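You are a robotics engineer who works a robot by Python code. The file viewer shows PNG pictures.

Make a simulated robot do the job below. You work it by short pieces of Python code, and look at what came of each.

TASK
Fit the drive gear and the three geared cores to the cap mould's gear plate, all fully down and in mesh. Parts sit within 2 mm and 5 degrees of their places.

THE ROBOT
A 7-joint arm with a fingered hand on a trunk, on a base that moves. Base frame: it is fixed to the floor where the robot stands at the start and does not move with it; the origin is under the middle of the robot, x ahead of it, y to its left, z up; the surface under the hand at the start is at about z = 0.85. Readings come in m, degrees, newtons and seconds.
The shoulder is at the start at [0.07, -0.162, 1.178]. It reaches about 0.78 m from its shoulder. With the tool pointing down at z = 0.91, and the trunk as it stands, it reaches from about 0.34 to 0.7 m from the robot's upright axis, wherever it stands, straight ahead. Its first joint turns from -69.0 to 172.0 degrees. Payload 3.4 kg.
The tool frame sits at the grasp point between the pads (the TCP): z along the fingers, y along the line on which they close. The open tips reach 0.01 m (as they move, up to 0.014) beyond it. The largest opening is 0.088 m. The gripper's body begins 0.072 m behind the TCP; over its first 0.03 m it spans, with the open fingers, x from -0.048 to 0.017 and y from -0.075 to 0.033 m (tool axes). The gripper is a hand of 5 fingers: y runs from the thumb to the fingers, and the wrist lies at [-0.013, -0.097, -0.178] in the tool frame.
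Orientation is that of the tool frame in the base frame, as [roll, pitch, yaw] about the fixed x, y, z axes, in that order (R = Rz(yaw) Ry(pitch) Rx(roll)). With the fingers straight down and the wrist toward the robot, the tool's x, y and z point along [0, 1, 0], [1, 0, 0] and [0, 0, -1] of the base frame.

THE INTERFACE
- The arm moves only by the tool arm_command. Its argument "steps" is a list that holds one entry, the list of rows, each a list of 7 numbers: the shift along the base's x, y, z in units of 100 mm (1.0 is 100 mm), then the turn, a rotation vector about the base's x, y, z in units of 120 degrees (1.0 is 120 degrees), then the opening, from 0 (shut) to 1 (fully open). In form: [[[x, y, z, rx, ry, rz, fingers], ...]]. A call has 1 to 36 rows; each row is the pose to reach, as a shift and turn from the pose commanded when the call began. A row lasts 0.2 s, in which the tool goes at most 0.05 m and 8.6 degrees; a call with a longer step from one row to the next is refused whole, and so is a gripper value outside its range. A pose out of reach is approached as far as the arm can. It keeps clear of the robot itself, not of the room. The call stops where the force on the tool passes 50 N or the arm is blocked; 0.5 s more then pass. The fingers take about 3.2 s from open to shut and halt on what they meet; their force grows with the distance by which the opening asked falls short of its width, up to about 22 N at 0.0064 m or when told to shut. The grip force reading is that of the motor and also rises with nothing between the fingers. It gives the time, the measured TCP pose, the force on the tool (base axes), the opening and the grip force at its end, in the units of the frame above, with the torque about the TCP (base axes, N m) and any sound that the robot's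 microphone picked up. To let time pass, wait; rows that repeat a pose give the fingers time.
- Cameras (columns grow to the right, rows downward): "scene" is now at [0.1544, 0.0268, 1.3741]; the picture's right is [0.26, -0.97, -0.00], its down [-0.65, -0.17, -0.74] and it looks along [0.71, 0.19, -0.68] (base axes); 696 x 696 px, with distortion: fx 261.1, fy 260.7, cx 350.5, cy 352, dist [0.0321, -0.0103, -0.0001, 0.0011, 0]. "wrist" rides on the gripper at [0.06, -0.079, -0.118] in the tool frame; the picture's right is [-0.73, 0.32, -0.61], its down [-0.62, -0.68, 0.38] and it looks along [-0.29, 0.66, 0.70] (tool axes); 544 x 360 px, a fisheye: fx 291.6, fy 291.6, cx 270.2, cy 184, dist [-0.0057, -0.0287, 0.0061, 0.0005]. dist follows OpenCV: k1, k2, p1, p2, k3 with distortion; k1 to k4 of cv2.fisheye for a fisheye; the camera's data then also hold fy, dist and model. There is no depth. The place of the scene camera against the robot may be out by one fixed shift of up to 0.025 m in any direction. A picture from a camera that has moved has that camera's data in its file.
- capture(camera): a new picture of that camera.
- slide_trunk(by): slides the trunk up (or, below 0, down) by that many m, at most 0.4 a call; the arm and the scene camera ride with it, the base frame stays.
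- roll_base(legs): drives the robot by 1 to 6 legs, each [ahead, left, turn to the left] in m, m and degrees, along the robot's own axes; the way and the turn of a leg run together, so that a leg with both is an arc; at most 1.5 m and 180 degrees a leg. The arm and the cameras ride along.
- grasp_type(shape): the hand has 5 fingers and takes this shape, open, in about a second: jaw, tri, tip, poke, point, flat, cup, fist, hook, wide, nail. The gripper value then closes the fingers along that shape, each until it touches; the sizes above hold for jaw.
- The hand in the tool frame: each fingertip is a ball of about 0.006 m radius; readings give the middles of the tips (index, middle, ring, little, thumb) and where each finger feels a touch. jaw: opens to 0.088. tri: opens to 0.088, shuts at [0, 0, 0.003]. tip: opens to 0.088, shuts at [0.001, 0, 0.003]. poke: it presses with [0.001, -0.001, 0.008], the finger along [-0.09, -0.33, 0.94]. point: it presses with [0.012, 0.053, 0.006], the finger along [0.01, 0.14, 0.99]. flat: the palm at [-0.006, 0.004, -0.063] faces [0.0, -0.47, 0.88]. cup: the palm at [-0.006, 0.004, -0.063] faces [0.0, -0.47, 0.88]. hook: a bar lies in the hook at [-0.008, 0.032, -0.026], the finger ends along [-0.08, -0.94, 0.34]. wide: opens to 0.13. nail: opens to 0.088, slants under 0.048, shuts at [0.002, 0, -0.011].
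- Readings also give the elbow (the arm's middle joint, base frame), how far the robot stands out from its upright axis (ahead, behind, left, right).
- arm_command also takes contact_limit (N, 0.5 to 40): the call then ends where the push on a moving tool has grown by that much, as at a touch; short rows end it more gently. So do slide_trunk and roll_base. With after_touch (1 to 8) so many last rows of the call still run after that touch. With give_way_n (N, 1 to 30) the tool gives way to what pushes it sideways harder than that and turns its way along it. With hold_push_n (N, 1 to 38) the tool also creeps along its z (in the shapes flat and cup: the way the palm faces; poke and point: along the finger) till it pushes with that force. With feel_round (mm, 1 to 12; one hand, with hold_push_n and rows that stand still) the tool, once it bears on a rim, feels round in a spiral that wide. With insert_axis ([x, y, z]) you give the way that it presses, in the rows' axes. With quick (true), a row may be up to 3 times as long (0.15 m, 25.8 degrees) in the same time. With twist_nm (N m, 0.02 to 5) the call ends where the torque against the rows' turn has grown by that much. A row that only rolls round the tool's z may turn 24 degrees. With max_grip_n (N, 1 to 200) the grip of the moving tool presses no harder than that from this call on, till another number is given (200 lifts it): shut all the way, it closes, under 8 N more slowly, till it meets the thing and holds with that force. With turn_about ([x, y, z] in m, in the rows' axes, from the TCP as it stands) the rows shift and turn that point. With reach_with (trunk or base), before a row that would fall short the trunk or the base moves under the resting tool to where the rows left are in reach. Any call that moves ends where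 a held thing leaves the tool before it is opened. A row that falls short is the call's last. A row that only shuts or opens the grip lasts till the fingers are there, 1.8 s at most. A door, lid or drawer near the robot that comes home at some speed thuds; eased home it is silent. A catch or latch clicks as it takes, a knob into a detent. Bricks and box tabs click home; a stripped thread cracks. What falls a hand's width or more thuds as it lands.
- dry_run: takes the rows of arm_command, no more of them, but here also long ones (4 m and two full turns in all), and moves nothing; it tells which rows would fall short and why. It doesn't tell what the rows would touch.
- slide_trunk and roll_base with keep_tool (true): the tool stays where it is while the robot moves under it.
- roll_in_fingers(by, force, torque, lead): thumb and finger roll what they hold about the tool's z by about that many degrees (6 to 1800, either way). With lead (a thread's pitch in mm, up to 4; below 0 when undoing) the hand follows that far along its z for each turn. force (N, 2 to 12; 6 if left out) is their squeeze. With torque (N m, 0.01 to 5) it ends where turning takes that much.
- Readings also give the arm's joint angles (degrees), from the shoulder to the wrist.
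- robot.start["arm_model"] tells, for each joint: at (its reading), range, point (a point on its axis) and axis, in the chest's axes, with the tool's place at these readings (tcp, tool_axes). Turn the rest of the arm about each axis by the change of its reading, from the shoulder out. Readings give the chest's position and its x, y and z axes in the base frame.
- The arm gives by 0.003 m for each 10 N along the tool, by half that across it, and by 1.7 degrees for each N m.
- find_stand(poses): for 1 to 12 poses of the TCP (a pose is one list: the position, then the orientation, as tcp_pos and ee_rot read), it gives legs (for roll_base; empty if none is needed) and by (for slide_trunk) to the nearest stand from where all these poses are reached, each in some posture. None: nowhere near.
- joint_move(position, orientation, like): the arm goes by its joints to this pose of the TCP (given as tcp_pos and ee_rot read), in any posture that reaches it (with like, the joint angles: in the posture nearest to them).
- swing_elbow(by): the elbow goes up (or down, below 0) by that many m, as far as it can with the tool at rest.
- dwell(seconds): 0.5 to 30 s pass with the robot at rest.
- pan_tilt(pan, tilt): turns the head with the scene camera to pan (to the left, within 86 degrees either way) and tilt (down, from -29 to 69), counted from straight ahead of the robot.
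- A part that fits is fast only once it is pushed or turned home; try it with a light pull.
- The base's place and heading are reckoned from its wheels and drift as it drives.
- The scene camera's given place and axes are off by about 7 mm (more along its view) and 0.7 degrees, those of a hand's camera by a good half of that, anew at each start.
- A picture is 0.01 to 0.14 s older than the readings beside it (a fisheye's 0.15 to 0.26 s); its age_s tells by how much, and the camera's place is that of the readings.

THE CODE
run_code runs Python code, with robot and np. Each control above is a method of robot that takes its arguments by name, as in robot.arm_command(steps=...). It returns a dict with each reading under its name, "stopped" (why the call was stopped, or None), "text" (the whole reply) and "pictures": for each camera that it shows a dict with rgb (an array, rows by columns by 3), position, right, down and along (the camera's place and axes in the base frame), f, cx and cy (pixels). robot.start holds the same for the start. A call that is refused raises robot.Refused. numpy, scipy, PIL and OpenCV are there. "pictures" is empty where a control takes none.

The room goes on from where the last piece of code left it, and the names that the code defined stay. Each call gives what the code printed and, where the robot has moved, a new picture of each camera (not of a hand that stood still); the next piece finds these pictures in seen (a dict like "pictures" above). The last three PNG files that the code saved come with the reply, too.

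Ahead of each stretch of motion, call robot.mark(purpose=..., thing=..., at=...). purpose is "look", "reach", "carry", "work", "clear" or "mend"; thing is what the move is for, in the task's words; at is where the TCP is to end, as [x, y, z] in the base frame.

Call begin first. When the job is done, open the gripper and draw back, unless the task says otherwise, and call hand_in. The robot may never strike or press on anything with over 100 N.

Request:
begin()

```text
The code runs in /workdir/runs/start0.
clock: 0.0
tcp_pos: [0.3236, 0.0892, 1.2052]
ee_rot: [-180.0, -0.1, 90.1]
force: [-0.9, -1.1, 0.2]
moment: [0.02, 0.0, 0.01]
opening: 0.0876
gripper_force: 0.0
shape: jaw
fingertips: [[0.0052, 0.0489, 0.0022], [-0.0091, 0.0504, 0.0022], [-0.0235, 0.0501, -0.0003], [-0.036, 0.0474, -0.0164], [-0.0001, -0.0502, 0.0006]]
joint angles: [146.9, 8.6, -93.7, 116.5, 107.5, -80.8, 105.8]
elbow: [0.2405, -0.1787, 1.4353]
trunk travel left (down, up): [-0.664, 0.276]
robot x, y, heading: [0.0008, -0.0016, 0.1]
stands out: [0.386, 0.261, 0.261, 0.261]
chest position: [0.0018, -0.0001, 1.1775]
chest axes: [[1.0, 0.0, -0.0003], [0.0, 1.0, 0.0007], [0.0003, -0.0007, 1.0]]
head pan, tilt: [14.9, 42.6]
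at 0 s; pictures: scene, wrist
```

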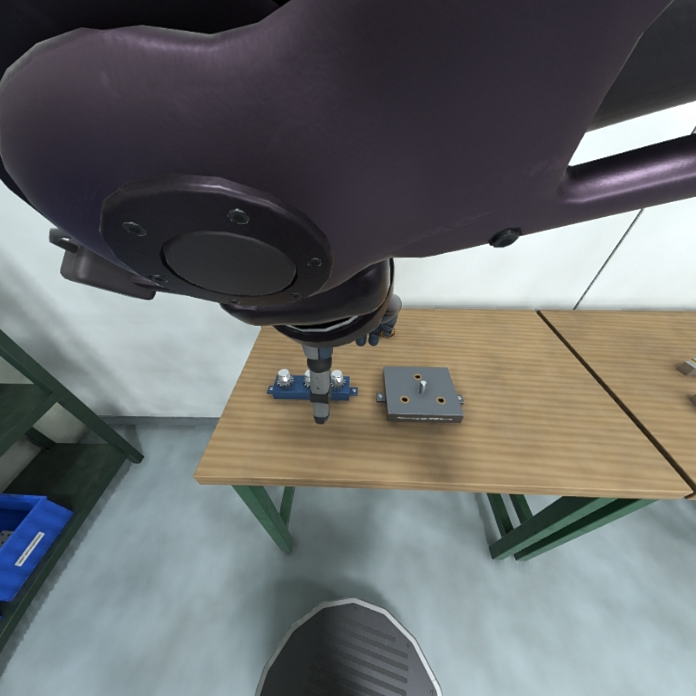

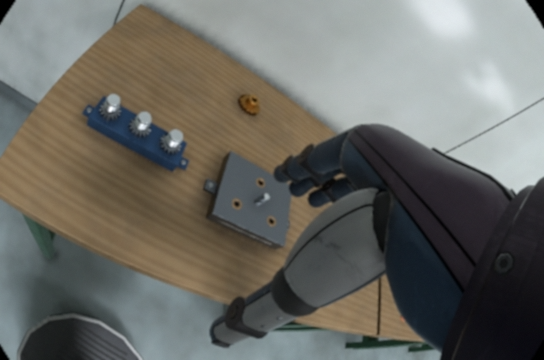

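```python
import cv2, os
from PIL import Image
s=robot.start
print(s.keys())
for k,v in s['pictures'].items():
    print(k,{a:(b if a!='rgb' else b.shape) for a,b in v.items()})
print(s['arm_model'])
def crop(p,x0,y0,x1,y1,sc,name):
    im=p['rgb'][y0:y1,x0:x1]
    im=cv2.resize(im,None,fx=sc,fy=sc,interpolation=cv2.INTER_CUBIC)
    Image.fromarray(im).save(name)
crop(s['pictures']['scene'],255,290,485,440,5,'a.png')
crop(s['pictures']['wrist'],70,70,310,260,5,'b.png')
```

```text
dict_keys(['stopped', 'text', 'clock', 'tcp_pos', 'ee_rot', 'force', 'moment', 'opening', 'gripper_force', 'shape', 'fingertips', 'joint angles', 'elbow', 'trunk travel left (down, up)', 'robot x, y, heading', 'stands out', 'chest position', 'chest axes', 'head pan, tilt', 'pictures', 'arm_model'])
scene {'position': array([0.1544, 0.0268, 1.3741]), 'right': array([ 2.575e-01, -9.663e-01, -7.000e-04]), 'down': array([-0.6543, -0.1738, -0.736 ]), 'along': array([ 0.7111,  0.19  , -0.677 ]), 'f': 261.1, 'cx': 350.5, 'cy': 352.0, 'fy': 260.7, 'dist': array([ 0.0321, -0.0103, -0.0001,  0.0011,  0.    ]), 'model': 'radial', 'age_s': 0.047, 'rgb': (696, 696, 3)}
wrist {'position': array([0.2443, 0.1499, 1.3225]), 'right': array([ 0.3243, -0.7258,  0.6067]), 'down': array([-0.6796, -0.6249, -0.3843]), 'along': array([ 0.658 , -0.2878, -0.6958]), 'f': 291.6, 'cx': 270.2, 'cy': 184.0, 'fy': 291.6, 'dist': array([-0.0057, -0.0287,  0.0061,  0.0005]), 'model': 'fisheye', 'age_s': 0.19, 'rgb': (360, 544, 3)}
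{'at': [146.88, 8.64, -93.69, 116.53, 107.48, -80.78, 105.83], 'range': [[-66.0, 170.0], [-23.0, 147.0], [-147.0, 147.0], [2.0, 144.0], [-164.0, 164.0], [-81.0, 81.0], [-172.0, 172.0]], 'point': [[0.0696, -0.0943, 0.0001], [0.0696, -0.1609, 0.0001], [0.1197, -0.1747, 0.0769], [0.2403, -0.179, 0.2586], [0.2458, -0.0909, 0.2567], [0.2246, 0.0777, 0.2052], [0.2577, 0.0777, 0.1613]], 'axis': [[0.0, -1.0, 0.0007], [0.8377, -0.0004, -0.5461], [0.5399, -0.1497, 0.8283], [-0.8307, 0.064, 0.553], [-0.1197, 0.9496, -0.2897], [0.7681, 0.2734, 0.579], [0.6018, 0.0009, -0.7987]], 'slides': [False, False, False, False, False, False, False], 'tcp': [0.3214, 0.0905, 0.0274], 'tool_axes': [[-0.001, 1.0, 0.0003], [1.0, 0.001, 0.0], [0.0, 0.0003, -1.0]]}
at 0 s; pictures: a.png, b.png
```

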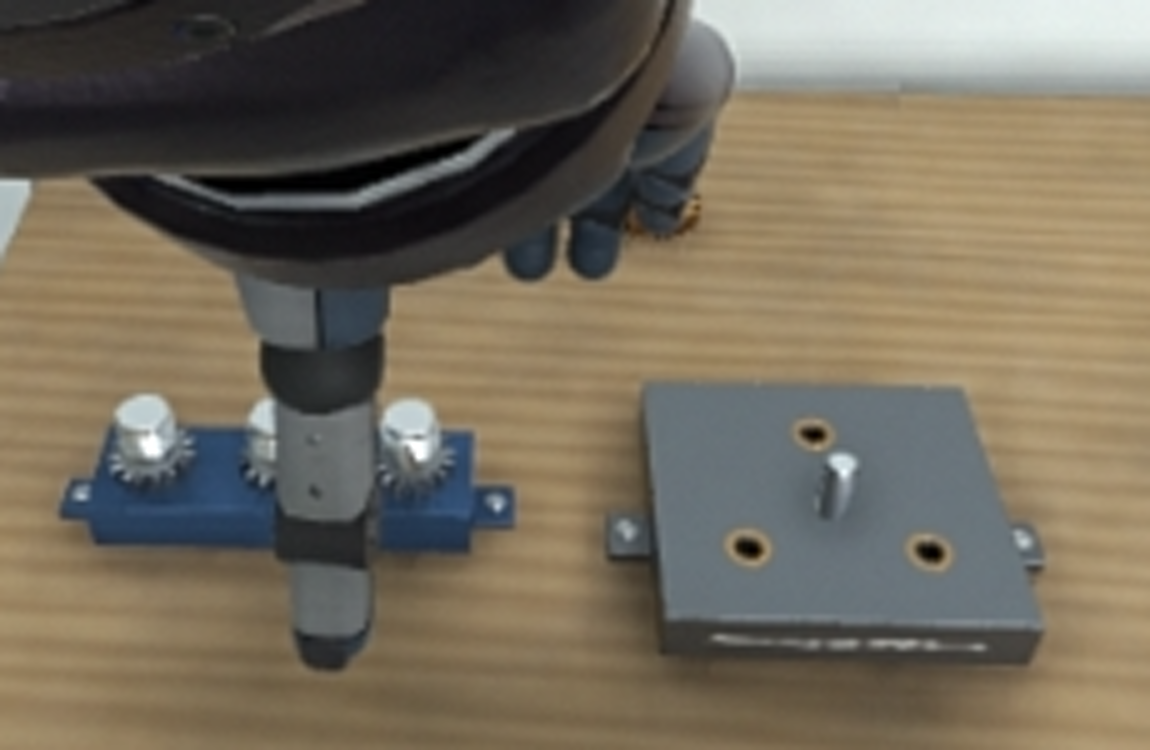

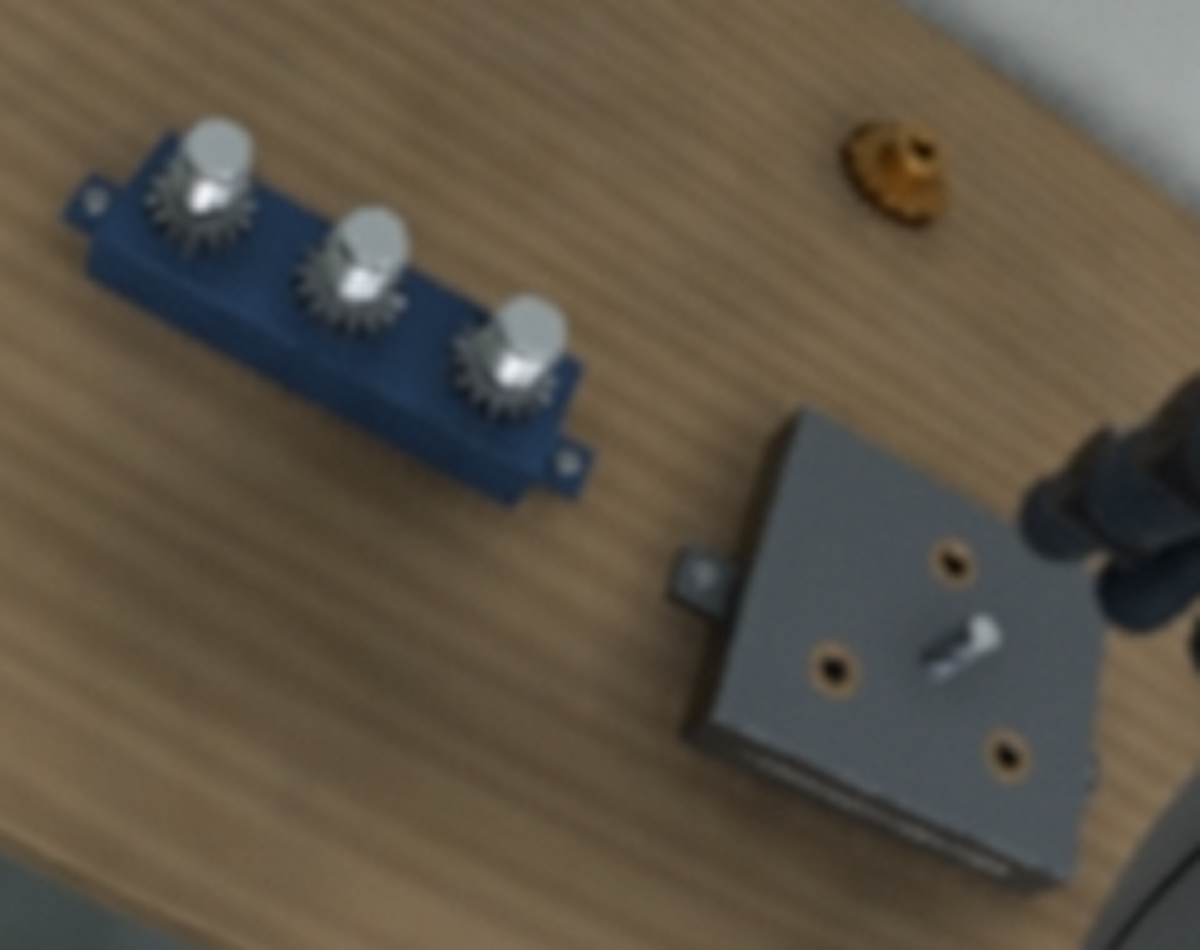

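```python
from scipy.spatial.transform import Rotation as Rot
def KD(p):
    return np.array([[p['f'],0,p['cx']],[0,p['fy'],p['cy']],[0,0,1.]]),np.array(p['dist'],float)
def Rc(p):
    M=np.array([p['right'],p['down'],p['along']]).T
    u,_,vt=np.linalg.svd(M); return u@vt
def ray(p,uv):
    K,D=KD(p); a=np.array(uv,float).reshape(-1,1,2)
    n=(cv2.fisheye.undistortPoints(a,K,D) if p['model']=='fisheye' else cv2.undistortPoints(a,K,D)).reshape(-1,2)
    d=np.c_[n,np.ones(len(n))]@Rc(p).T
    d/=np.linalg.norm(d,axis=1)[:,None]
    return d if np.ndim(uv)>1 else d[0]
def proj(p,X):
    K,D=KD(p); Y=(np.array(X,float).reshape(-1,3)-p['position'])@Rc(p)
    if p['model']=='fisheye':
        r=np.hypot(Y[:,0],Y[:,1]); th=np.arctan2(r,Y[:,2])
        td=th*(1+D[0]*th**2+D[1]*th**4+D[2]*th**6+D[3]*th**8)
        uv=np.c_[K[0,0]*td*Y[:,0]/np.maximum(r,1e-12)+K[0,2],K[1,1]*td*Y[:,1]/np.maximum(r,1e-12)+K[1,2]]
    else:
        uv=cv2.projectPoints(Y,np.zeros(3),np.zeros(3),K,D)[0].reshape(-1,2)
    return uv if np.ndim(X)>1 else uv[0]
def onz(p,uv,z):
    d=ray(p,uv); o=np.array(p['position'])
    return o+d*((z-o[2])/d[...,2])[...,None]
def tri(obs):
    A=np.zeros((3,3));b=np.zeros(3)
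    for p,uv in obs:
        d=ray(p,uv);M=np.eye(3)-np.outer(d,d);A+=M;b+=M@p['position']
    X=np.linalg.solve(A,b)
    return X,[np.round(proj(p,X)-uv,1) for p,uv in obs]
np.set_printoptions(precision=4,suppress=True,linewidth=150)
S0=s['pictures']['scene'];W0=s['pictures']['wrist']
fs=lambda x,y:(255+(x+.5)/5-.5,290+(y+.5)/5-.5)
fw=lambda x,y:(70+(x+.5)/5-.5,70+(y+.5)/5-.5)
pts={'hfar':((813,434),(953,563)),'hleft':((748,547),(833,669)),'hright':((929,551),(1008,755)),'shafttop':((843,462),(984,633)),
'c1':((143,412),(218,148)),'c3':((410,415),(531,325)),'pFL':((643,383),(806,407)),'pNL':((664,619),(714,717)),'pNR':((1041,627),(1066,879)),'boltL':((627,530),(703,577)),'rboltR':((496,502),(568,464)),'rboltL':((81,493),(95,201))}
for k,(a,b) in pts.items():
    print(k,*tri([(S0,fs(*a)),(W0,fw(*b))]))
print(onz(W0,fw(895,175),0.855),onz(S0,fs(665,215),0.855))
```

```text
hfar [ 0.6878 -0.0274  0.827 ] [array([ 0.7, -2.1]), array([-1.9,  1.7])]
hleft [ 0.5979 -0.0011  0.8264] [array([ 0.7, -1.8]), array([-1.8,  1.4])]
hright [ 0.6136 -0.0896  0.835 ] [array([ 0.8, -2.2]), array([-2. ,  1.7])]
shafttop [ 0.631  -0.0395  0.869 ] [array([ 0.7, -2. ]), array([-1.9,  1.7])]
c1 [0.6113 0.3519 0.8134] [array([ 0.4, -0.5]), array([-0.7,  0.4])]
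c3 [0.6233 0.1904 0.845 ] [array([ 0.5, -1.1]), array([-1.3,  0.9])]
pFL [0.7045 0.072  0.825 ] [array([ 0.6, -1.9]), array([-1.9,  1.7])]
pNL [0.5408 0.0339 0.8288] [array([ 0.9, -1.7]), array([-1.9,  1.4])]
pNR [ 0.5812 -0.1422  0.8334] [array([ 0.7, -2. ]), array([-1.7,  1.4])]
boltL [0.6132 0.0633 0.7987] [array([ 0.6, -1.4]), array([-1.5,  1.1])]
rboltR [0.6244 0.1408 0.7845] [array([ 0.6, -1.2]), array([-1.4,  1. ])]
rboltL [0.5938 0.3994 0.7435] [array([ 0.1, -0.1]), array([-0.2,  0.1])]
[0.8511 0.1075 0.855 ] [0.8185 0.0817 0.855 ]
at 0 s; pictures: none, as the robot has not moved
```

```python
for k,z in [('hfar',.88),('hleft',.88),('hright',.88),('shafttop',.915),('c1',.925),('c3',.925),('pFL',.88),('pNL',.88),('pNR',.88),('boltL',.857),('rboltR',.857),('rboltL',.857)]:
    a,b=pts[k]; print(k,onz(S0,fs(*a),z),onz(W0,fw(*b),z))
print(onz(S0,fs(662,652),.85),onz(W0,fw(688,738),.85))
print(onz(S0,fs(1029,663),.85))
for uv in [(195,477),(690,491),(539,310),(402,309)]: print(onz(S0,uv,.85))
crop(W0,228,85,270,122,20,'a.png')
crop(W0,240,180,285,220,20,'b.png')
crop(S0,400,365,450,410,18,'c.png')
```

```text
hfar [ 0.6284 -0.0211  0.88  ] [ 0.6476 -0.0105  0.88  ]
hleft [0.5489 0.0028 0.88  ] [0.565  0.0135 0.88  ]
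hright [ 0.5684 -0.0782  0.88  ] [ 0.5861 -0.0701  0.88  ]
shafttop [ 0.5809 -0.0323  0.915 ] [ 0.5983 -0.0224  0.915 ]
c1 [0.5187 0.2874 0.925 ] [0.5325 0.3073 0.925 ]
c3 [0.5489 0.1659 0.925 ] [0.5632 0.1831 0.925 ]
pFL [0.642  0.0679 0.88  ] [0.6607 0.0793 0.88  ]
pNL [0.4995 0.0344 0.88  ] [0.5148 0.0442 0.88  ]
pNR [ 0.5387 -0.1258  0.88  ] [ 0.5546 -0.117   0.88  ]
boltL [0.5622 0.0604 0.857 ] [0.5765 0.0717 0.857 ]
rboltR [0.5626 0.1273 0.857 ] [0.577  0.1411 0.857 ]
rboltL [0.5144 0.3324 0.857 ] [0.5256 0.3503 0.857 ]
[0.5025 0.033  0.85  ] [0.5186 0.0417 0.85  ]
[ 0.5405 -0.1289  0.85  ]
[0.2823 0.3726 0.85  ]
[ 0.4988 -0.5279  0.85  ]
[ 1.0868 -0.4113  0.85  ]
[0.9738 0.0537 0.85  ]
at 0 s; pictures: a.png, b.png, c.png
```

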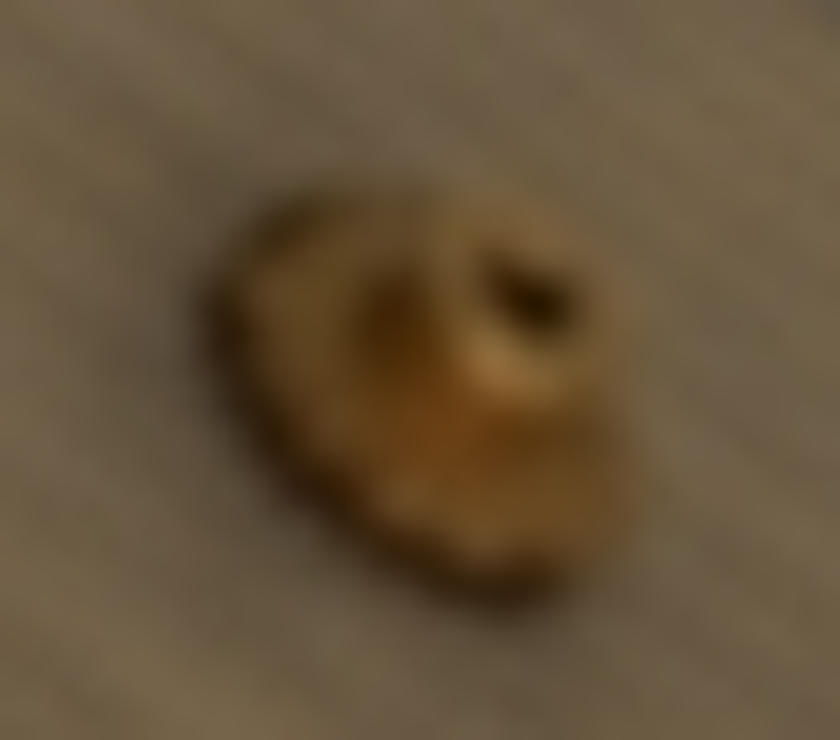

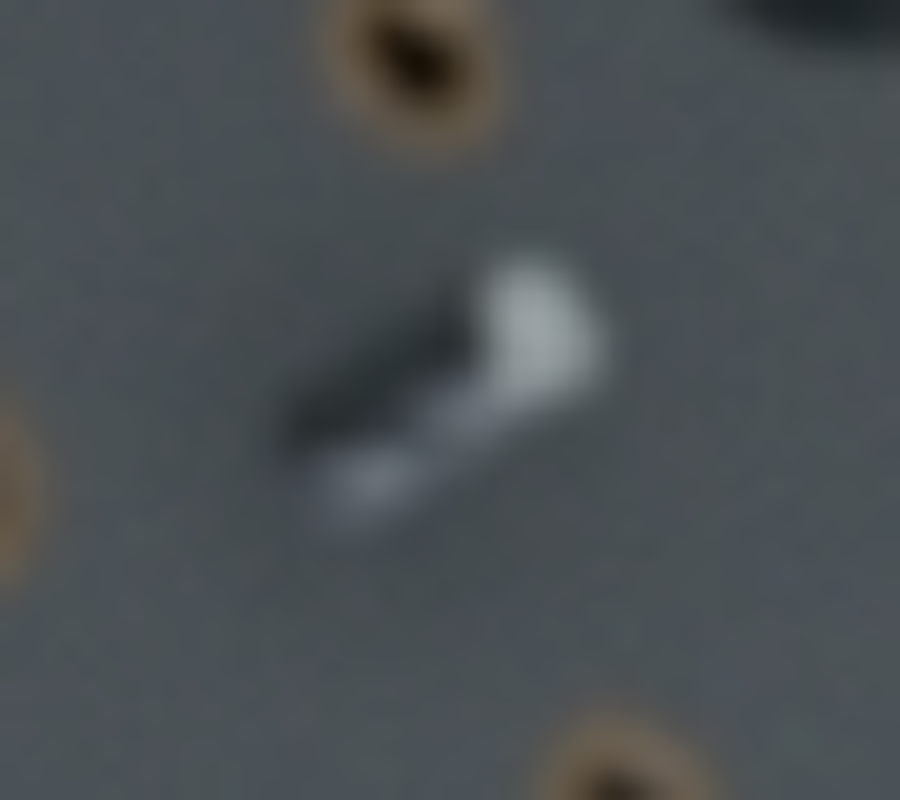

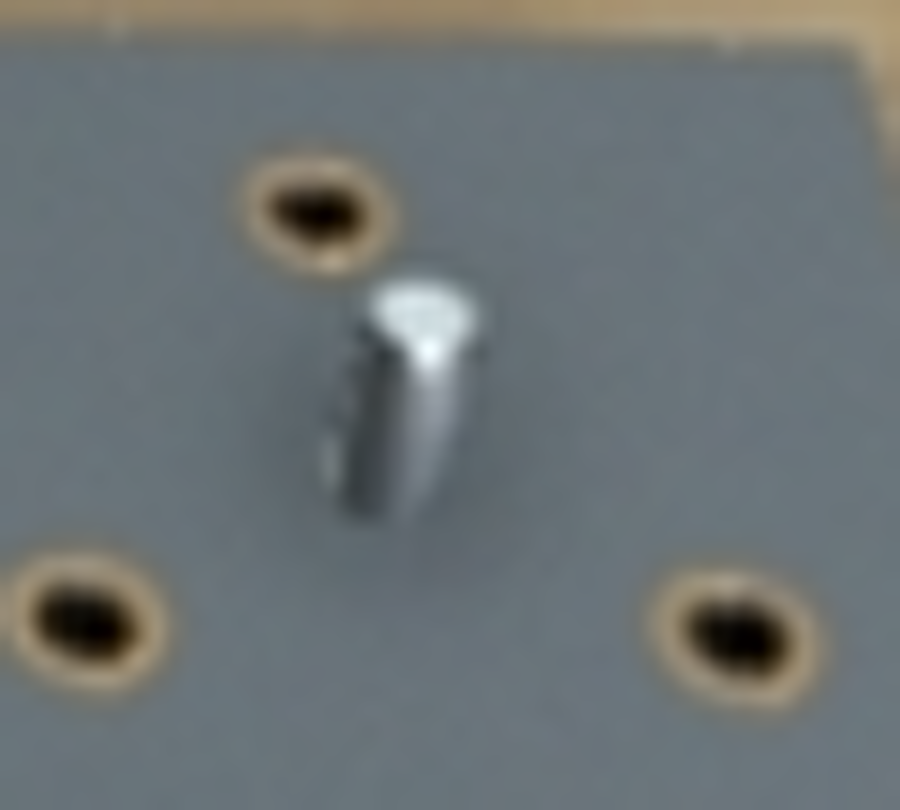

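```python
for uv,z in [((289,553),0),((495,558),0),((236,487),.8),((348,599),.3),((348,599),.2)]: print(uv,z,onz(S0,uv,z))
print(onz(W0,(50,260),0))
P=[[0.85,0.107,0.87,180,0,90],[0.598,-0.022,0.90,180,0,90],[0.598,-0.022,0.98,180,0,90],[0.532,0.307,0.91,180,0,110],[0.532,0.307,0.99,180,0,110]]
print(robot.find_stand(poses=P))
AM=s['arm_model']
q0=np.radians(AM['at']);AX=np.array(AM['axis']);AX/=np.linalg.norm(AX,axis=1)[:,None];PT=np.array(AM['point']);RG=np.radians(AM['range'])
TA=np.array(AM['tool_axes']).T
def fk(q):
    R=np.eye(3);t=np.zeros(3);el=None
    for i in range(7):
        if i==3: el=R@PT[3]+t
        Ri=Rot.from_rotvec(AX[i]*(q[i]-q0[i])).as_matrix()
        t=t+R@(PT[i]-Ri@PT[i]);R=R@Ri
    return R@np.array(AM['tcp'])+t,R@TA,el
from scipy.optimize import least_squares
def Rdown(yaw): return Rot.from_euler('xyz',[180,0,yaw],degrees=True).as_matrix()
def ik(p,R,qi):
    mid=RG.mean(1);half=(RG[:,1]-RG[:,0])/2
    def f(q):
        a,B,e=fk(q)
        return np.r_[(a-p)*10,Rot.from_matrix(B@R.T).as_rotvec(),0.01*((q-mid)/half)**3]
    r=least_squares(f,np.clip(qi,RG[:,0]+.03,RG[:,1]-.03),bounds=(RG[:,0]+.02,RG[:,1]-.02),max_nfev=60)
    return r.x,np.linalg.norm(r.fun[:6])
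qn=np.radians([30,30,-20,80,0,0,0])
import time
t=time.time()
print(np.degrees(ik(np.array([.55,-.16,-.27]),Rdown(90),qn)[0]),ik(np.array([.55,-.16,-.27]),Rdown(90),q0),time.time()-t)
```

```text
(289, 553) 0 [0.3261 0.3413 0.    ]
(495, 558) 0 [ 0.5337 -0.488   0.    ]
(236, 487) 0.8 [0.2984 0.3104 0.8   ]
(348, 599) 0.3 [0.2337 0.0572 0.3   ]
(348, 599) 0.2 [0.2411 0.06   0.2   ]
[0.3392 0.3525 0.    ]
{'stopped': None, 'text': 'legs: [[0.15, 0.075, 0.0], [0.0, 0.0, 15.0]]\nby: -0.1', 'legs': [[0.15, 0.075, 0.0], [0.0, 0.0, 15.0]], 'by': -0.1, 'pictures': {}}
[ 81.8332  48.3701 -97.3719 104.8405  45.8728 -61.6186  70.2588] (array([ 1.4837,  0.8379, -1.7758,  1.8298,  0.8109, -1.0441,  1.2608]), np.float64(6.435445332166523e-05)) 0.10628414154052734
at 0 s; pictures: scene, wrist
```

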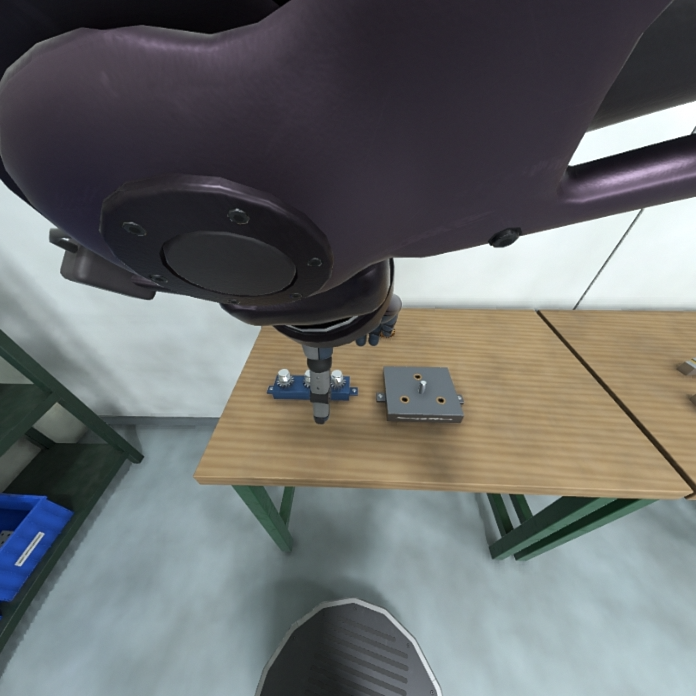

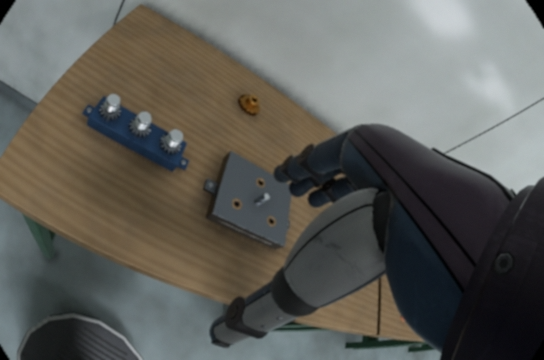

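```python
def yawrange(P,stand,zc):
    x,y,h=stand;Rz=Rot.from_euler('z',h,degrees=True).as_matrix()
    p=Rz.T@(np.array(P)-[x,y,zc]);ok=[]
    qs=np.radians([82,48,-97,105,46,-61,70])
    for rng in (range(120,331,15),range(105,-91,-15)):
        q=qs.copy()
        for yw in rng:
            q,e=ik(p,Rdown(yw-h),q)
            if e<0.01: ok.append(yw)
    return (min(ok),max(ok),len(ok)) if ok else None
for stand,zc in [((0.15,0.075,15),1.08),((0.17,0.04,30),1.08),((0.17,0.04,30),1.178),((0.18,0.04,45),1.08),((0.18,0.04,45),1.178),((0.18,0.04,35),1.0)]:
    print(stand,zc,[yawrange(P,stand,zc) for P in ([0.85,0.107,0.87],[0.598,-0.022,0.90],[0.598,-0.022,0.97],[0.532,0.307,0.92])])
```

```text
(0.15, 0.075, 15) 1.08 [(45, 150, 8), (30, 240, 15), (45, 225, 13), (60, 255, 14)]
(0.17, 0.04, 30) 1.08 [(30, 180, 11), (30, 330, 14), (30, 255, 11), (45, 270, 16)]
(0.17, 0.04, 30) 1.178 [(30, 180, 11), (135, 300, 12), (150, 330, 13), (30, 285, 18)]
(0.18, 0.04, 45) 1.08 [(45, 195, 11), (165, 330, 12), (0, 300, 13), (30, 285, 18)]
(0.18, 0.04, 45) 1.178 [(15, 195, 13), (150, 330, 13), (165, 330, 12), (45, 315, 19)]
(0.18, 0.04, 35) 1.0 [(45, 180, 10), (30, 255, 9), (60, 225, 9), (45, 255, 15)]
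at 0 s; pictures: none, as the robot has not moved
```

```python
def ikw(P,yw,stand,zc,q):
    x,y,h=stand;Rz=Rot.from_euler('z',h,degrees=True).as_matrix()
    return ik(Rz.T@(np.array(P)-[x,y,zc]),Rdown(yw-h),q)
qs=np.radians([82,48,-97,105,46,-61,70])
for stand,zc in [((0.17,0.05,16),1.178),((0.17,0.05,16),1.09)]:
    print(stand,zc)
    for P in ([0.85,0.107,0.87],[0.598,-0.022,0.91],[0.532,0.307,0.92]):
        print(P)
        for yw in (45,75,105,135,165,195):
            q,e=ikw(P,yw,stand,zc,qs); print('   ',yw,np.degrees(q).round(),round(e,3),fk(q)[2].round(2))
```

```text
(0.17, 0.05, 16) 1.178
[0.85, 0.107, 0.87]
    45 [  81.    1. -111.   28.   66.  -74.   98.] 0.0 [ 0.37 -0.14 -0.06]
    75 [  82.   17. -105.   56.   54.  -63.   86.] 0.0 [ 0.37 -0.23 -0.05]
    105 [ 74.  26. -87.  61.  52. -52.  49.] 0.0 [ 0.35 -0.27 -0.08]
    135 [ 70.  26. -75.  52.  76. -47.  -6.] 0.0 [ 0.34 -0.27 -0.09]
    165 [ 76.  11. -87.  12. 123. -60. -72.] 0.028 [ 0.37 -0.19 -0.07]
    195 [  78.   11. -100.   12.  137.  -66.  -99.] 0.249 [ 0.37 -0.19 -0.07]
[0.598, -0.022, 0.91]
    45 [ 116.   26. -146.  133.   67.  -78.  167.] 0.0 [ 0.33 -0.28  0.11]
    75 [ 113.   42. -143.  141.   42.  -80.  140.] 0.0 [ 0.3  -0.35  0.07]
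    105 [  83.   68. -107.  142.   32.  -73.   87.] 0.0 [ 0.21 -0.44 -0.03]
    135 [ 58.  76. -76. 135.  49. -52.  40.] 0.0 [ 0.16 -0.45 -0.05]
    165 [ 57.  75. -72. 124.  84. -47. -14.] 0.0 [ 0.16 -0.45 -0.05]
    195 [ 71.  70. -85. 112. 110. -57. -57.] 0.0 [ 0.2  -0.44 -0.04]
[0.532, 0.307, 0.92]
    45 [ 108.  -22. -124.   83.  100.  -80.  157.] 0.144 [ 0.34 -0.02  0.07]
    75 [ 109.  -22. -124.   91.   84.  -78.  143.] 0.0 [ 0.34 -0.02  0.08]
    105 [ 108.  -12. -122.  104.   64.  -70.  127.] 0.0 [ 0.36 -0.07  0.08]
    135 [  98.    2. -114.  110.   48.  -63.   96.] 0.0 [ 0.38 -0.15  0.03]
    165 [  85.   13. -100.  107.   55.  -52.   48.] 0.0 [ 0.38 -0.2  -0.03]
    195 [ 80.  13. -93.  96.  84. -49.  -8.] 0.0 [ 0.37 -0.2  -0.05]
(0.17, 0.05, 16) 1.09
[0.85, 0.107, 0.87]
    45 [  97.    4. -126.   41.   84.  -77.  101.] 0.0 [ 0.38 -0.16  0.02]
    75 [  97.   19. -115.   63.   68.  -66.   85.] 0.0 [ 0.37 -0.24  0.02]
    105 [ 89.  29. -97.  68.  64. -56.  51.] 0.0 [ 0.35 -0.29 -0.01]
    135 [ 83.  30. -85.  59.  84. -51.  -0.] 0.0 [ 0.35 -0.29 -0.03]
    165 [ 83.  20. -79.  30. 110. -66. -56.] 0.0 [ 0.37 -0.24 -0.03]
    195 [ 86.  12. -92.  12. 128. -76. -93.] 0.191 [ 0.38 -0.2  -0.02]
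[0.598, -0.022, 0.91]
    45 [ 136.   27. -146.  136.   82.  -75.  156.] 0.0 [ 0.28 -0.29  0.19]
    75 [ 134.   43. -142.  143.   63.  -75.  129.] 0.034 [ 0.26 -0.36  0.15]
    105 [ 109.   69. -111.  143.   58.  -74.   80.] 0.058 [ 0.2  -0.44  0.03]
    135 [ 87.  78. -87. 139.  68. -59.  37.] 0.0 [ 0.16 -0.46 -0.  ]
    165 [ 82.  78. -81. 128.  96. -55. -11.] 0.0 [ 0.16 -0.46 -0.01]
    195 [ 92.  71. -93. 115. 119. -64. -52.] 0.0 [ 0.19 -0.44  0.  ]
[0.532, 0.307, 0.92]
    45 [ 125.  -22. -122.   85.  113.  -80.  150.] 0.129 [ 0.31 -0.02  0.15]
    75 [ 128.  -21. -122.   93.  100.  -73.  135.] 0.0 [ 0.3  -0.03  0.16]
    105 [ 123.  -10. -117.  106.   79.  -66.  120.] 0.0 [ 0.33 -0.08  0.15]
    135 [ 113.    3. -111.  112.   64.  -59.   92.] 0.0 [ 0.36 -0.15  0.11]
    165 [ 101.   13. -100.  109.   71.  -51.   47.] 0.0 [ 0.37 -0.2   0.05]
    195 [ 94.  14. -93.  98.  97. -51.  -6.] 0.0 [ 0.38 -0.21  0.02]
at 0 s; pictures: none, as the robot has not moved
```

```python
LOG=[]
def show(r):
    global last
    last=r; LOG.append(r)
    print('\n'.join(l for l in r['text'].split('\n') if not l.startswith(('chest axes','stands out','head pan','trunk travel','elbow'))))
robot.mark(purpose="reach",thing="drive gear",at=[0.85,0.107,0.87])
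r=robot.roll_base(legs=[[0.175,0.02,16]]);show(r)
```

```text
clock: 1.9
tcp_pos: [0.4566, 0.2203, 1.2042]
ee_rot: [180.0, -0.1, 106.2]
force: [0.0, -0.7, 0.2]
moment: [0.01, 0.01, 0.0]
opening: 0.0876
gripper_force: 0.0
shape: jaw
fingertips: [[0.0052, 0.0489, 0.0022], [-0.0091, 0.0504, 0.0022], [-0.0235, 0.0501, -0.0003], [-0.036, 0.0474, -0.0164], [-0.0001, -0.0502, 0.0006]]
joint angles: [146.8, 8.6, -93.7, 116.5, 107.5, -80.7, 105.8]
robot x, y, heading: [0.1681, 0.0436, 16.2]
chest position: [0.1712, 0.0437, 1.1795]
at 2 s; pictures: scene, wrist
```

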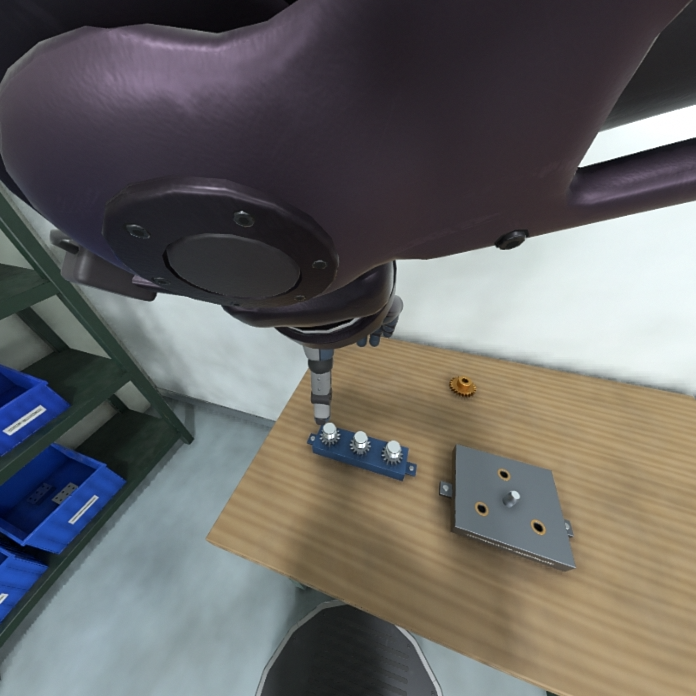

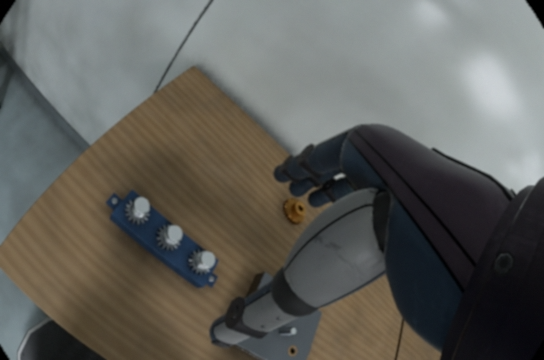

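```python
def cap(cam,n=6):
    ps=[robot.capture(camera=cam)['pictures'][cam] for _ in range(n)]
    p=dict(ps[-1]);p['f32']=np.mean([q['rgb'].astype(np.float32) for q in ps],0);p['rgb']=np.clip(p['f32']+.5,0,255).astype(np.uint8)
    p['tcp']=np.array(last['tcp_pos']);p['rot']=np.array(last['ee_rot']);p['tips']=np.array(last['fingertips'])
    p['noise']=float(np.std(ps[0]['rgb'].astype(float)-ps[-1]['rgb']))
    return p
S1=cap('scene');W1=cap('wrist');print(S1['noise'],W1['noise'],S1['position'],W1['position'])
def ortho(p,c,half,name=None,N=800,gain=1.0,grid=None):
    # top view: up=+x, left=+y
    g=(np.arange(N)+.5)/N*2*half-half
    X=np.stack([c[0]-g[:,None]+0*g[None,:],c[1]-g[None,:]+0*g[:,None],np.full((N,N),c[2])],-1).reshape(-1,3)
    uv=proj(p,X).reshape(N,N,2).astype(np.float32)
    src=p.get('f32',p['rgb'].astype(np.float32))
    im=np.clip(cv2.remap(src,uv[...,0],uv[...,1],cv2.INTER_CUBIC)*gain,0,255).astype(np.uint8)
    if grid:
        for k in np.arange(-int(half/grid),int(half/grid)+1):
            a=int(round(N/2+k*grid/(2*half)*N))
            for b in np.arange(-int(half/grid),int(half/grid)+1):
                bb=int(round(N/2+b*grid/(2*half)*N)); cv2.circle(im,(a,bb),2 if (k==0 and b==0) else 1,(255,0,0) if (k==0 and b==0) else (0,255,0),-1)
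    if name: Image.fromarray(im).save(name)
    return im
crop(S1,430,435,590,580,6,'a.png')
crop(S1,440,366,486,406,20,'b.png')
crop(S1,300,410,425,490,9,'c.png')
print(robot.capture(camera='wrist')['text'])
```

```text
1.1189504405542445 1.6392869589757373 [0.3118 0.114  1.3739] [0.3639 0.2558 1.3228]
taken
at 2 s; pictures: a.png, b.png, c.png
```

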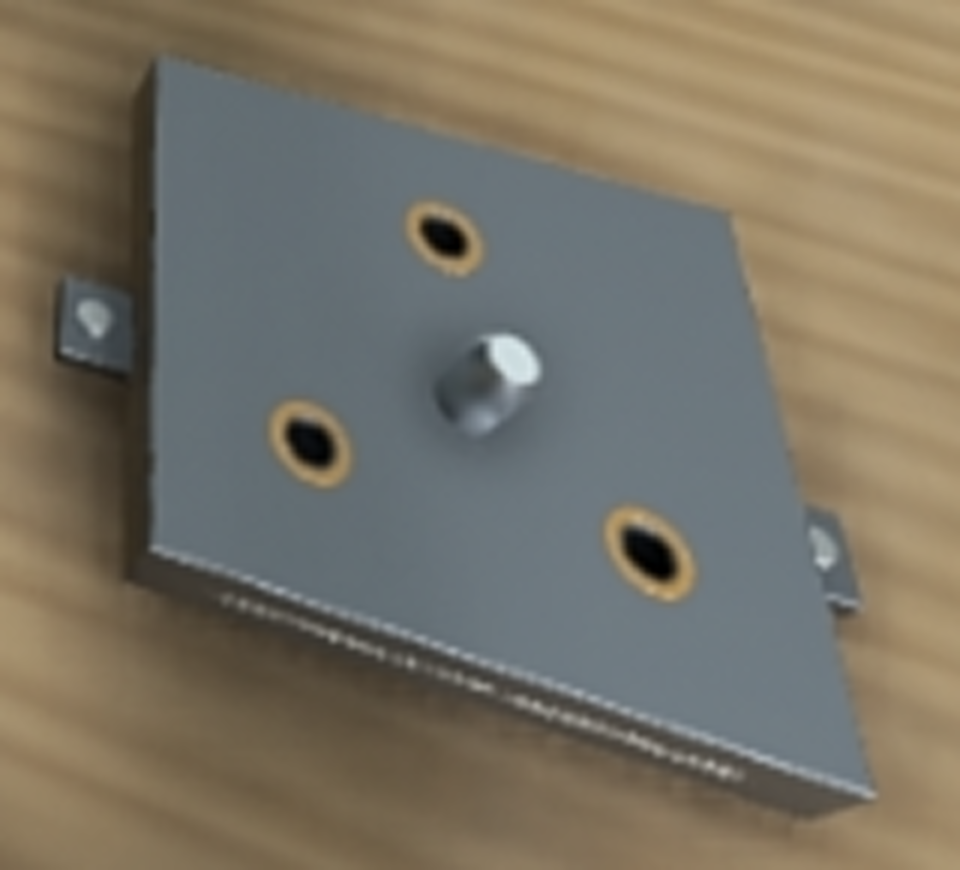

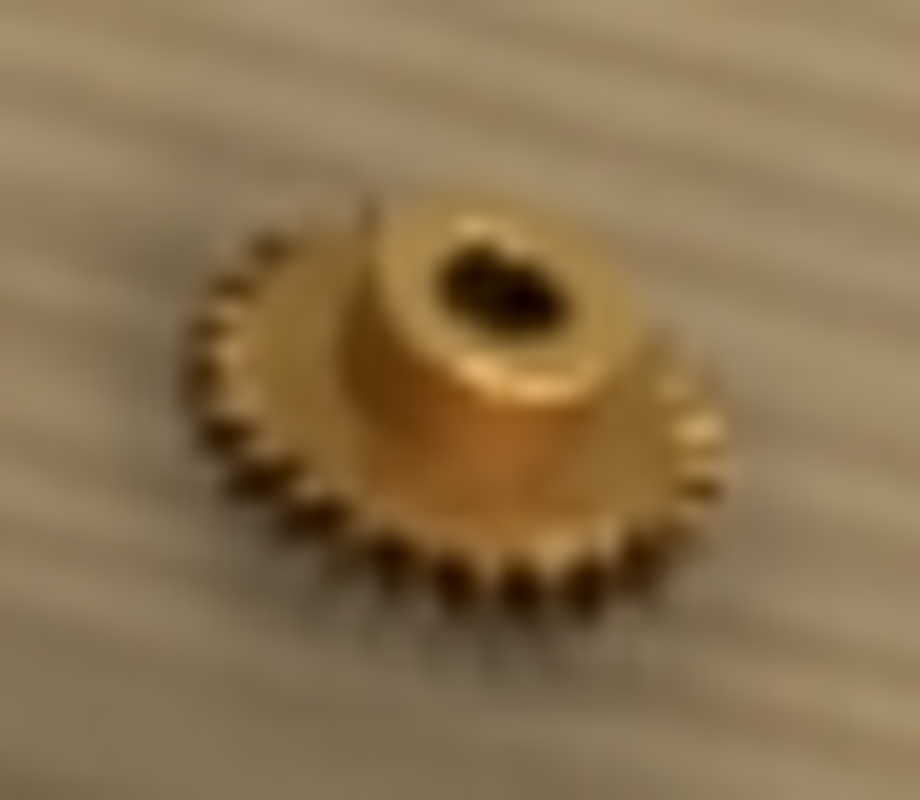

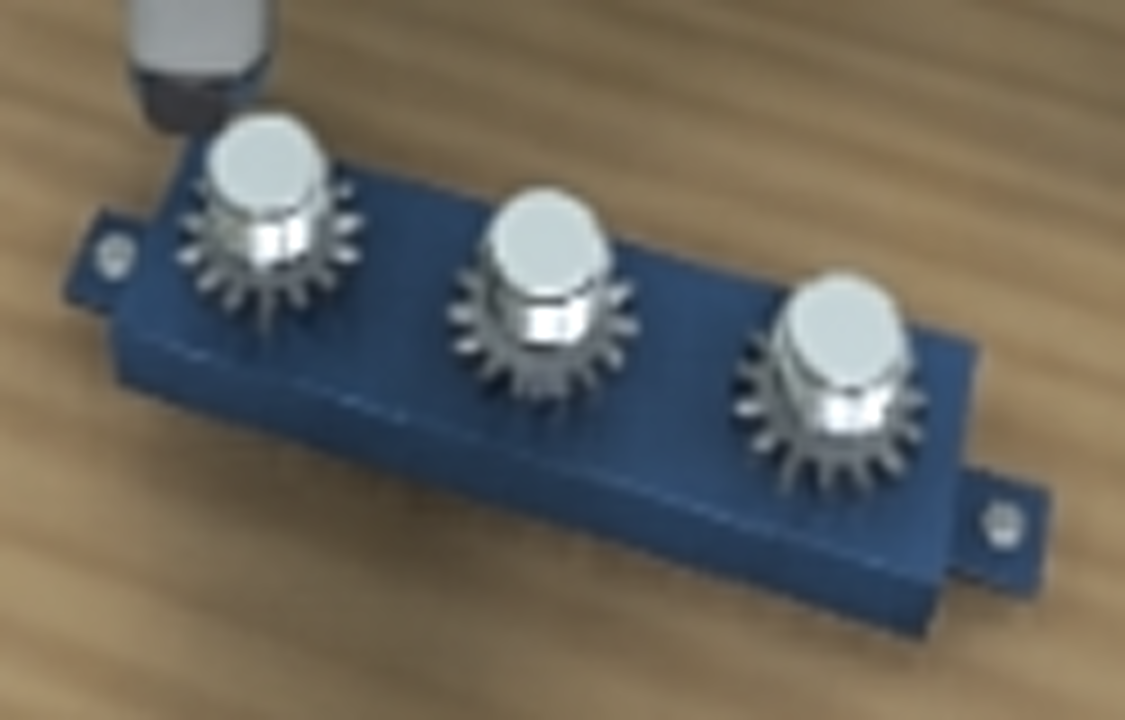

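```python
def uc(x0,y0,sc): return lambda x,y:np.array([x0+(x+.5)/sc-.5,y0+(y+.5)/sc-.5])
fa=uc(430,435,6);fb=uc(440,366,20);fc=uc(300,410,9)
p1={'hfar':fa(444,237),'hleft':fa(311,443),'hright':fa(649,552),'shafttop':fa(513,360),'c1':fc(267,160),'c3':fc(842,325),'pFL':fa(160,57),'pNL':fa(152,548),'pNR':fa(875,796),'boltL':fa(94,318),'rboltR':fc(1002,525),'rboltL':fc(115,256)}
for k in p1: print(k,*tri([(S0,fs(*pts[k][0])),(S1,p1[k])]))
print('gear top',onz(S1,fb(503,292),.878),'gear', onz(S1,fb(460,400),.86))
print(tri([(W0,uc(228,85,20)(530,300)),(W1,(299.5,208.5))]))
a=ortho(S1,onz(S1,fb(503,292),.878),.02,N=550);b=ortho(S1,onz(S1,p1['shafttop'],.92),.02,N=550)
c=ortho(W1,onz(W1,(299.5,208.5),.878),.02,N=550,gain=1.6);d=ortho(W1,onz(W1,(293,331),.92),.02,N=550,gain=1.5)
Image.fromarray(np.vstack([np.hstack([a,b]),np.hstack([c,d])])).save('a.png')
crop(W1,100,180,330,360,5,'b.png')
```

```text
hfar [ 0.6382 -0.0222  0.87  ] [array([ 0.1, -0. ]), array([-0.1,  0. ])]
hleft [0.5559 0.0021 0.8716] [array([ 0.1, -0.1]), array([-0.2,  0. ])]
hright [ 0.5761 -0.0804  0.871 ] [array([ 0.1, -0.1]), array([-0.2,  0. ])]
shafttop [ 0.5897 -0.0335  0.9054] [array([-0.,  0.]), array([ 0., -0.])]
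c1 [0.5312 0.2962 0.9096] [array([ 0.1, -0. ]), array([-0.1, -0. ])]
c3 [0.561  0.1707 0.9108] [array([-0.2,  0.1]), array([ 0.2, -0. ])]
pFL [0.6524 0.0682 0.87  ] [array([ 0.2, -0.1]), array([-0.4,  0.1])]
pNL [0.5071 0.0339 0.8698] [array([ 0.3, -0.1]), array([-0.5,  0. ])]
pNR [ 0.5457 -0.1293  0.8723] [array([ 0.5, -0.3]), array([-1. ,  0.1])]
boltL [0.568  0.061  0.8495] [array([-0.,  0.]), array([ 0., -0.])]
rboltR [0.5703 0.1293 0.8471] [array([-0.,  0.]), array([ 0., -0.])]
rboltL [0.5188 0.336  0.8506] [array([ 0., -0.]), array([-0.1, -0. ])]
gear top [0.8304 0.0945 0.878 ] gear [0.8279 0.0941 0.86  ]
(array([0.8362, 0.1092, 0.8876]), [array([-0.9,  0.2]), array([ 1., -0.])])
at 2 s; pictures: a.png, b.png
```

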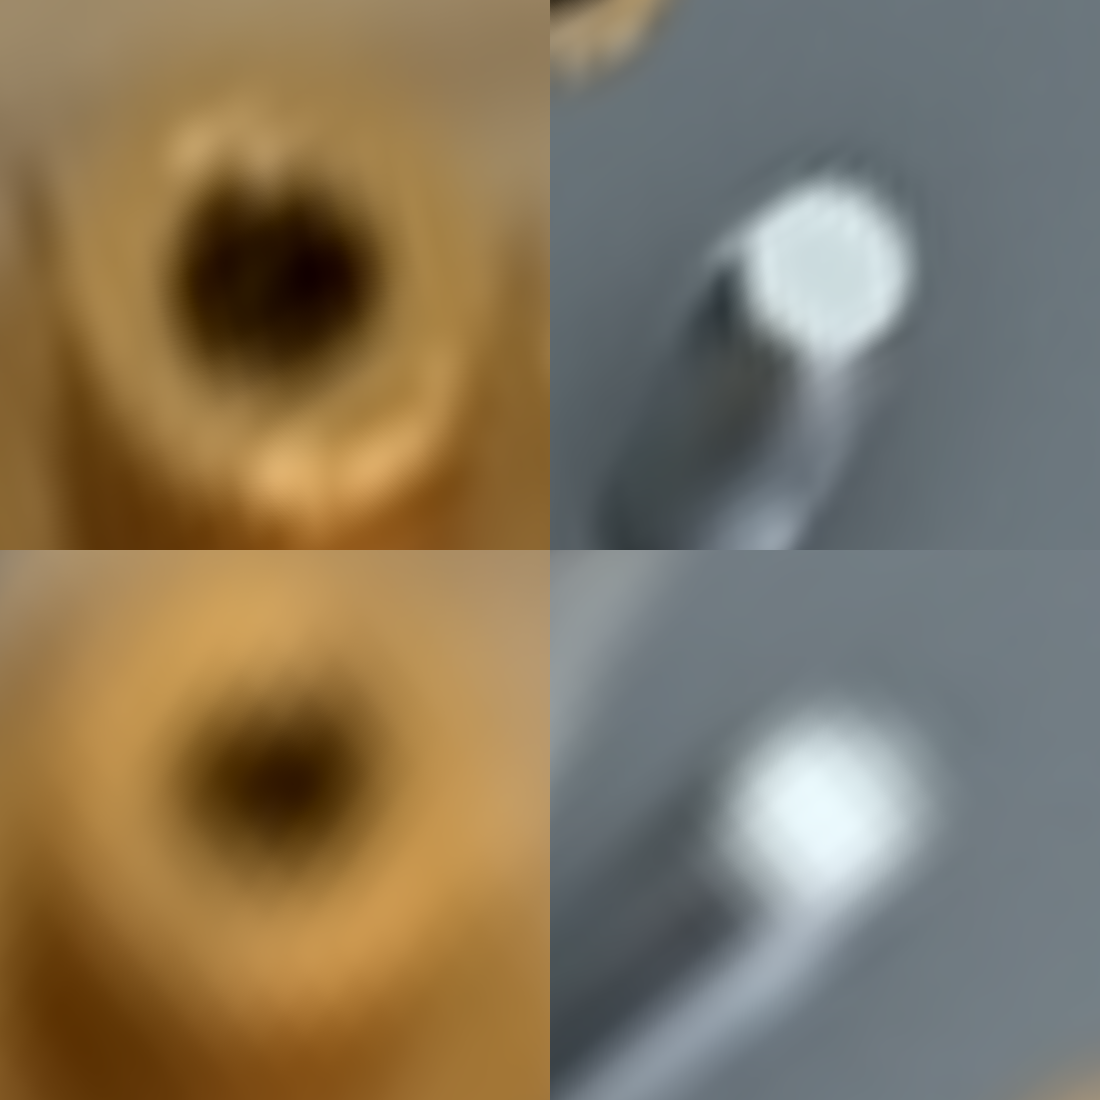

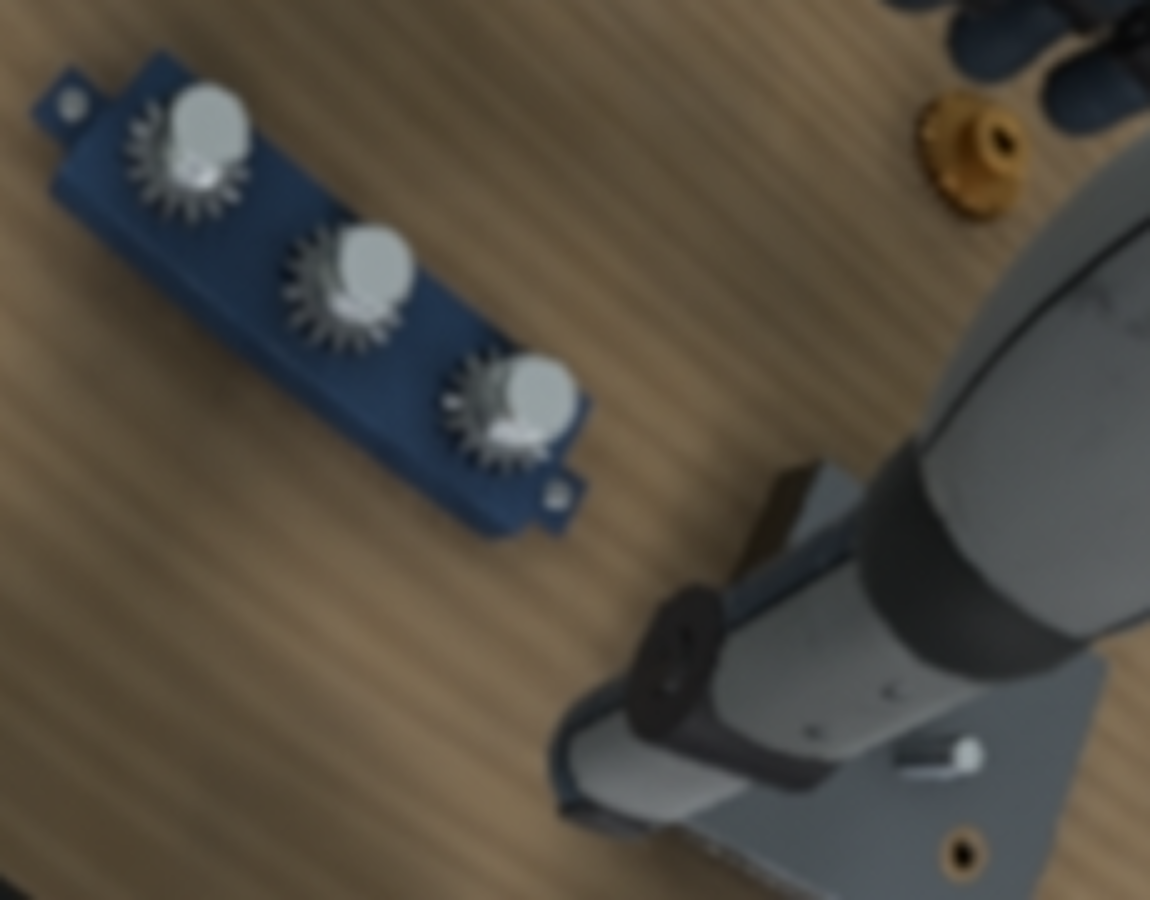

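```python
def Rcur(): return Rot.from_euler('xyz',last['ee_rot'],degrees=True)
OPEN=[1.0]
def mkrows(p1,R1=None,op=None,via=None,v=0.035,w=6.0,nmin=3,p0=None,R0=None):
    p0=np.array(last['tcp_pos']) if p0 is None else np.array(p0);R0=Rcur() if R0 is None else R0
    if R1 is None: rv=np.zeros(3)
    else:
        if np.isscalar(R1): R1=Rot.from_matrix(Rdown(R1))
        rv=(R1*R0.inv()).as_rotvec(degrees=True)
    C=np.array([p0]+[np.array(x,float) for x in (via or [])]+[np.array(p1,float)])
    from scipy.special import comb
    n=len(C)-1;u=np.linspace(0,1,400)
    B=sum(comb(n,i)*(u**i*(1-u)**(n-i))[:,None]*C[i] for i in range(n+1))
    L=np.r_[0,np.cumsum(np.linalg.norm(np.diff(B,axis=0),axis=1))]
    N=int(min(36,max(nmin,np.ceil(1.4*max(L[-1]/v,np.linalg.norm(rv)/w)))))
    t=np.arange(1,N+1)/N;sg=0.8*(3*t**2-2*t**3)+0.2*t
    op=OPEN[0] if op is None else op
    rows=[]
    for a in sg:
        p=np.array([np.interp(a*L[-1],L,B[:,k]) for k in range(3)])
        rows.append([*((p-p0)*10),*(rv*a/120),op])
    return [[float(x) for x in r_] for r_ in rows]
def go(p1,R1=None,op=None,via=None,v=0.035,w=6.0,nmin=3,dry=False,**kw):
    rows=mkrows(p1,R1,op,via,v,w,nmin)
    if dry: print(robot.dry_run(steps=[rows])['text']);return
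    r=robot.arm_command(steps=[rows],**kw)
    if op is not None: OPEN[0]=op
    show(r);return r
go([0.835,0.105,0.95],135,0.7,via=[[0.72,0.10,1.08]],v=0.045,dry=True)
go([0.843,0.107,0.872],150,0.7,via=[[0.72,0.10,1.08]],v=0.045,dry=True)
```

```text
every row is in reach
fingertips at the last pose, as now bent (base frame): [[0.864, 0.143, 0.949], [0.874, 0.134, 0.948], [0.884, 0.124, 0.951], [0.892, 0.114, 0.967], [0.797, 0.07, 0.95]]
every row is in reach
fingertips at the last pose, as now bent (base frame): [[0.861, 0.152, 0.871], [0.873, 0.146, 0.87], [0.886, 0.139, 0.873], [0.896, 0.131, 0.889], [0.816, 0.064, 0.872]]
at 2 s; pictures: scene, wrist
```

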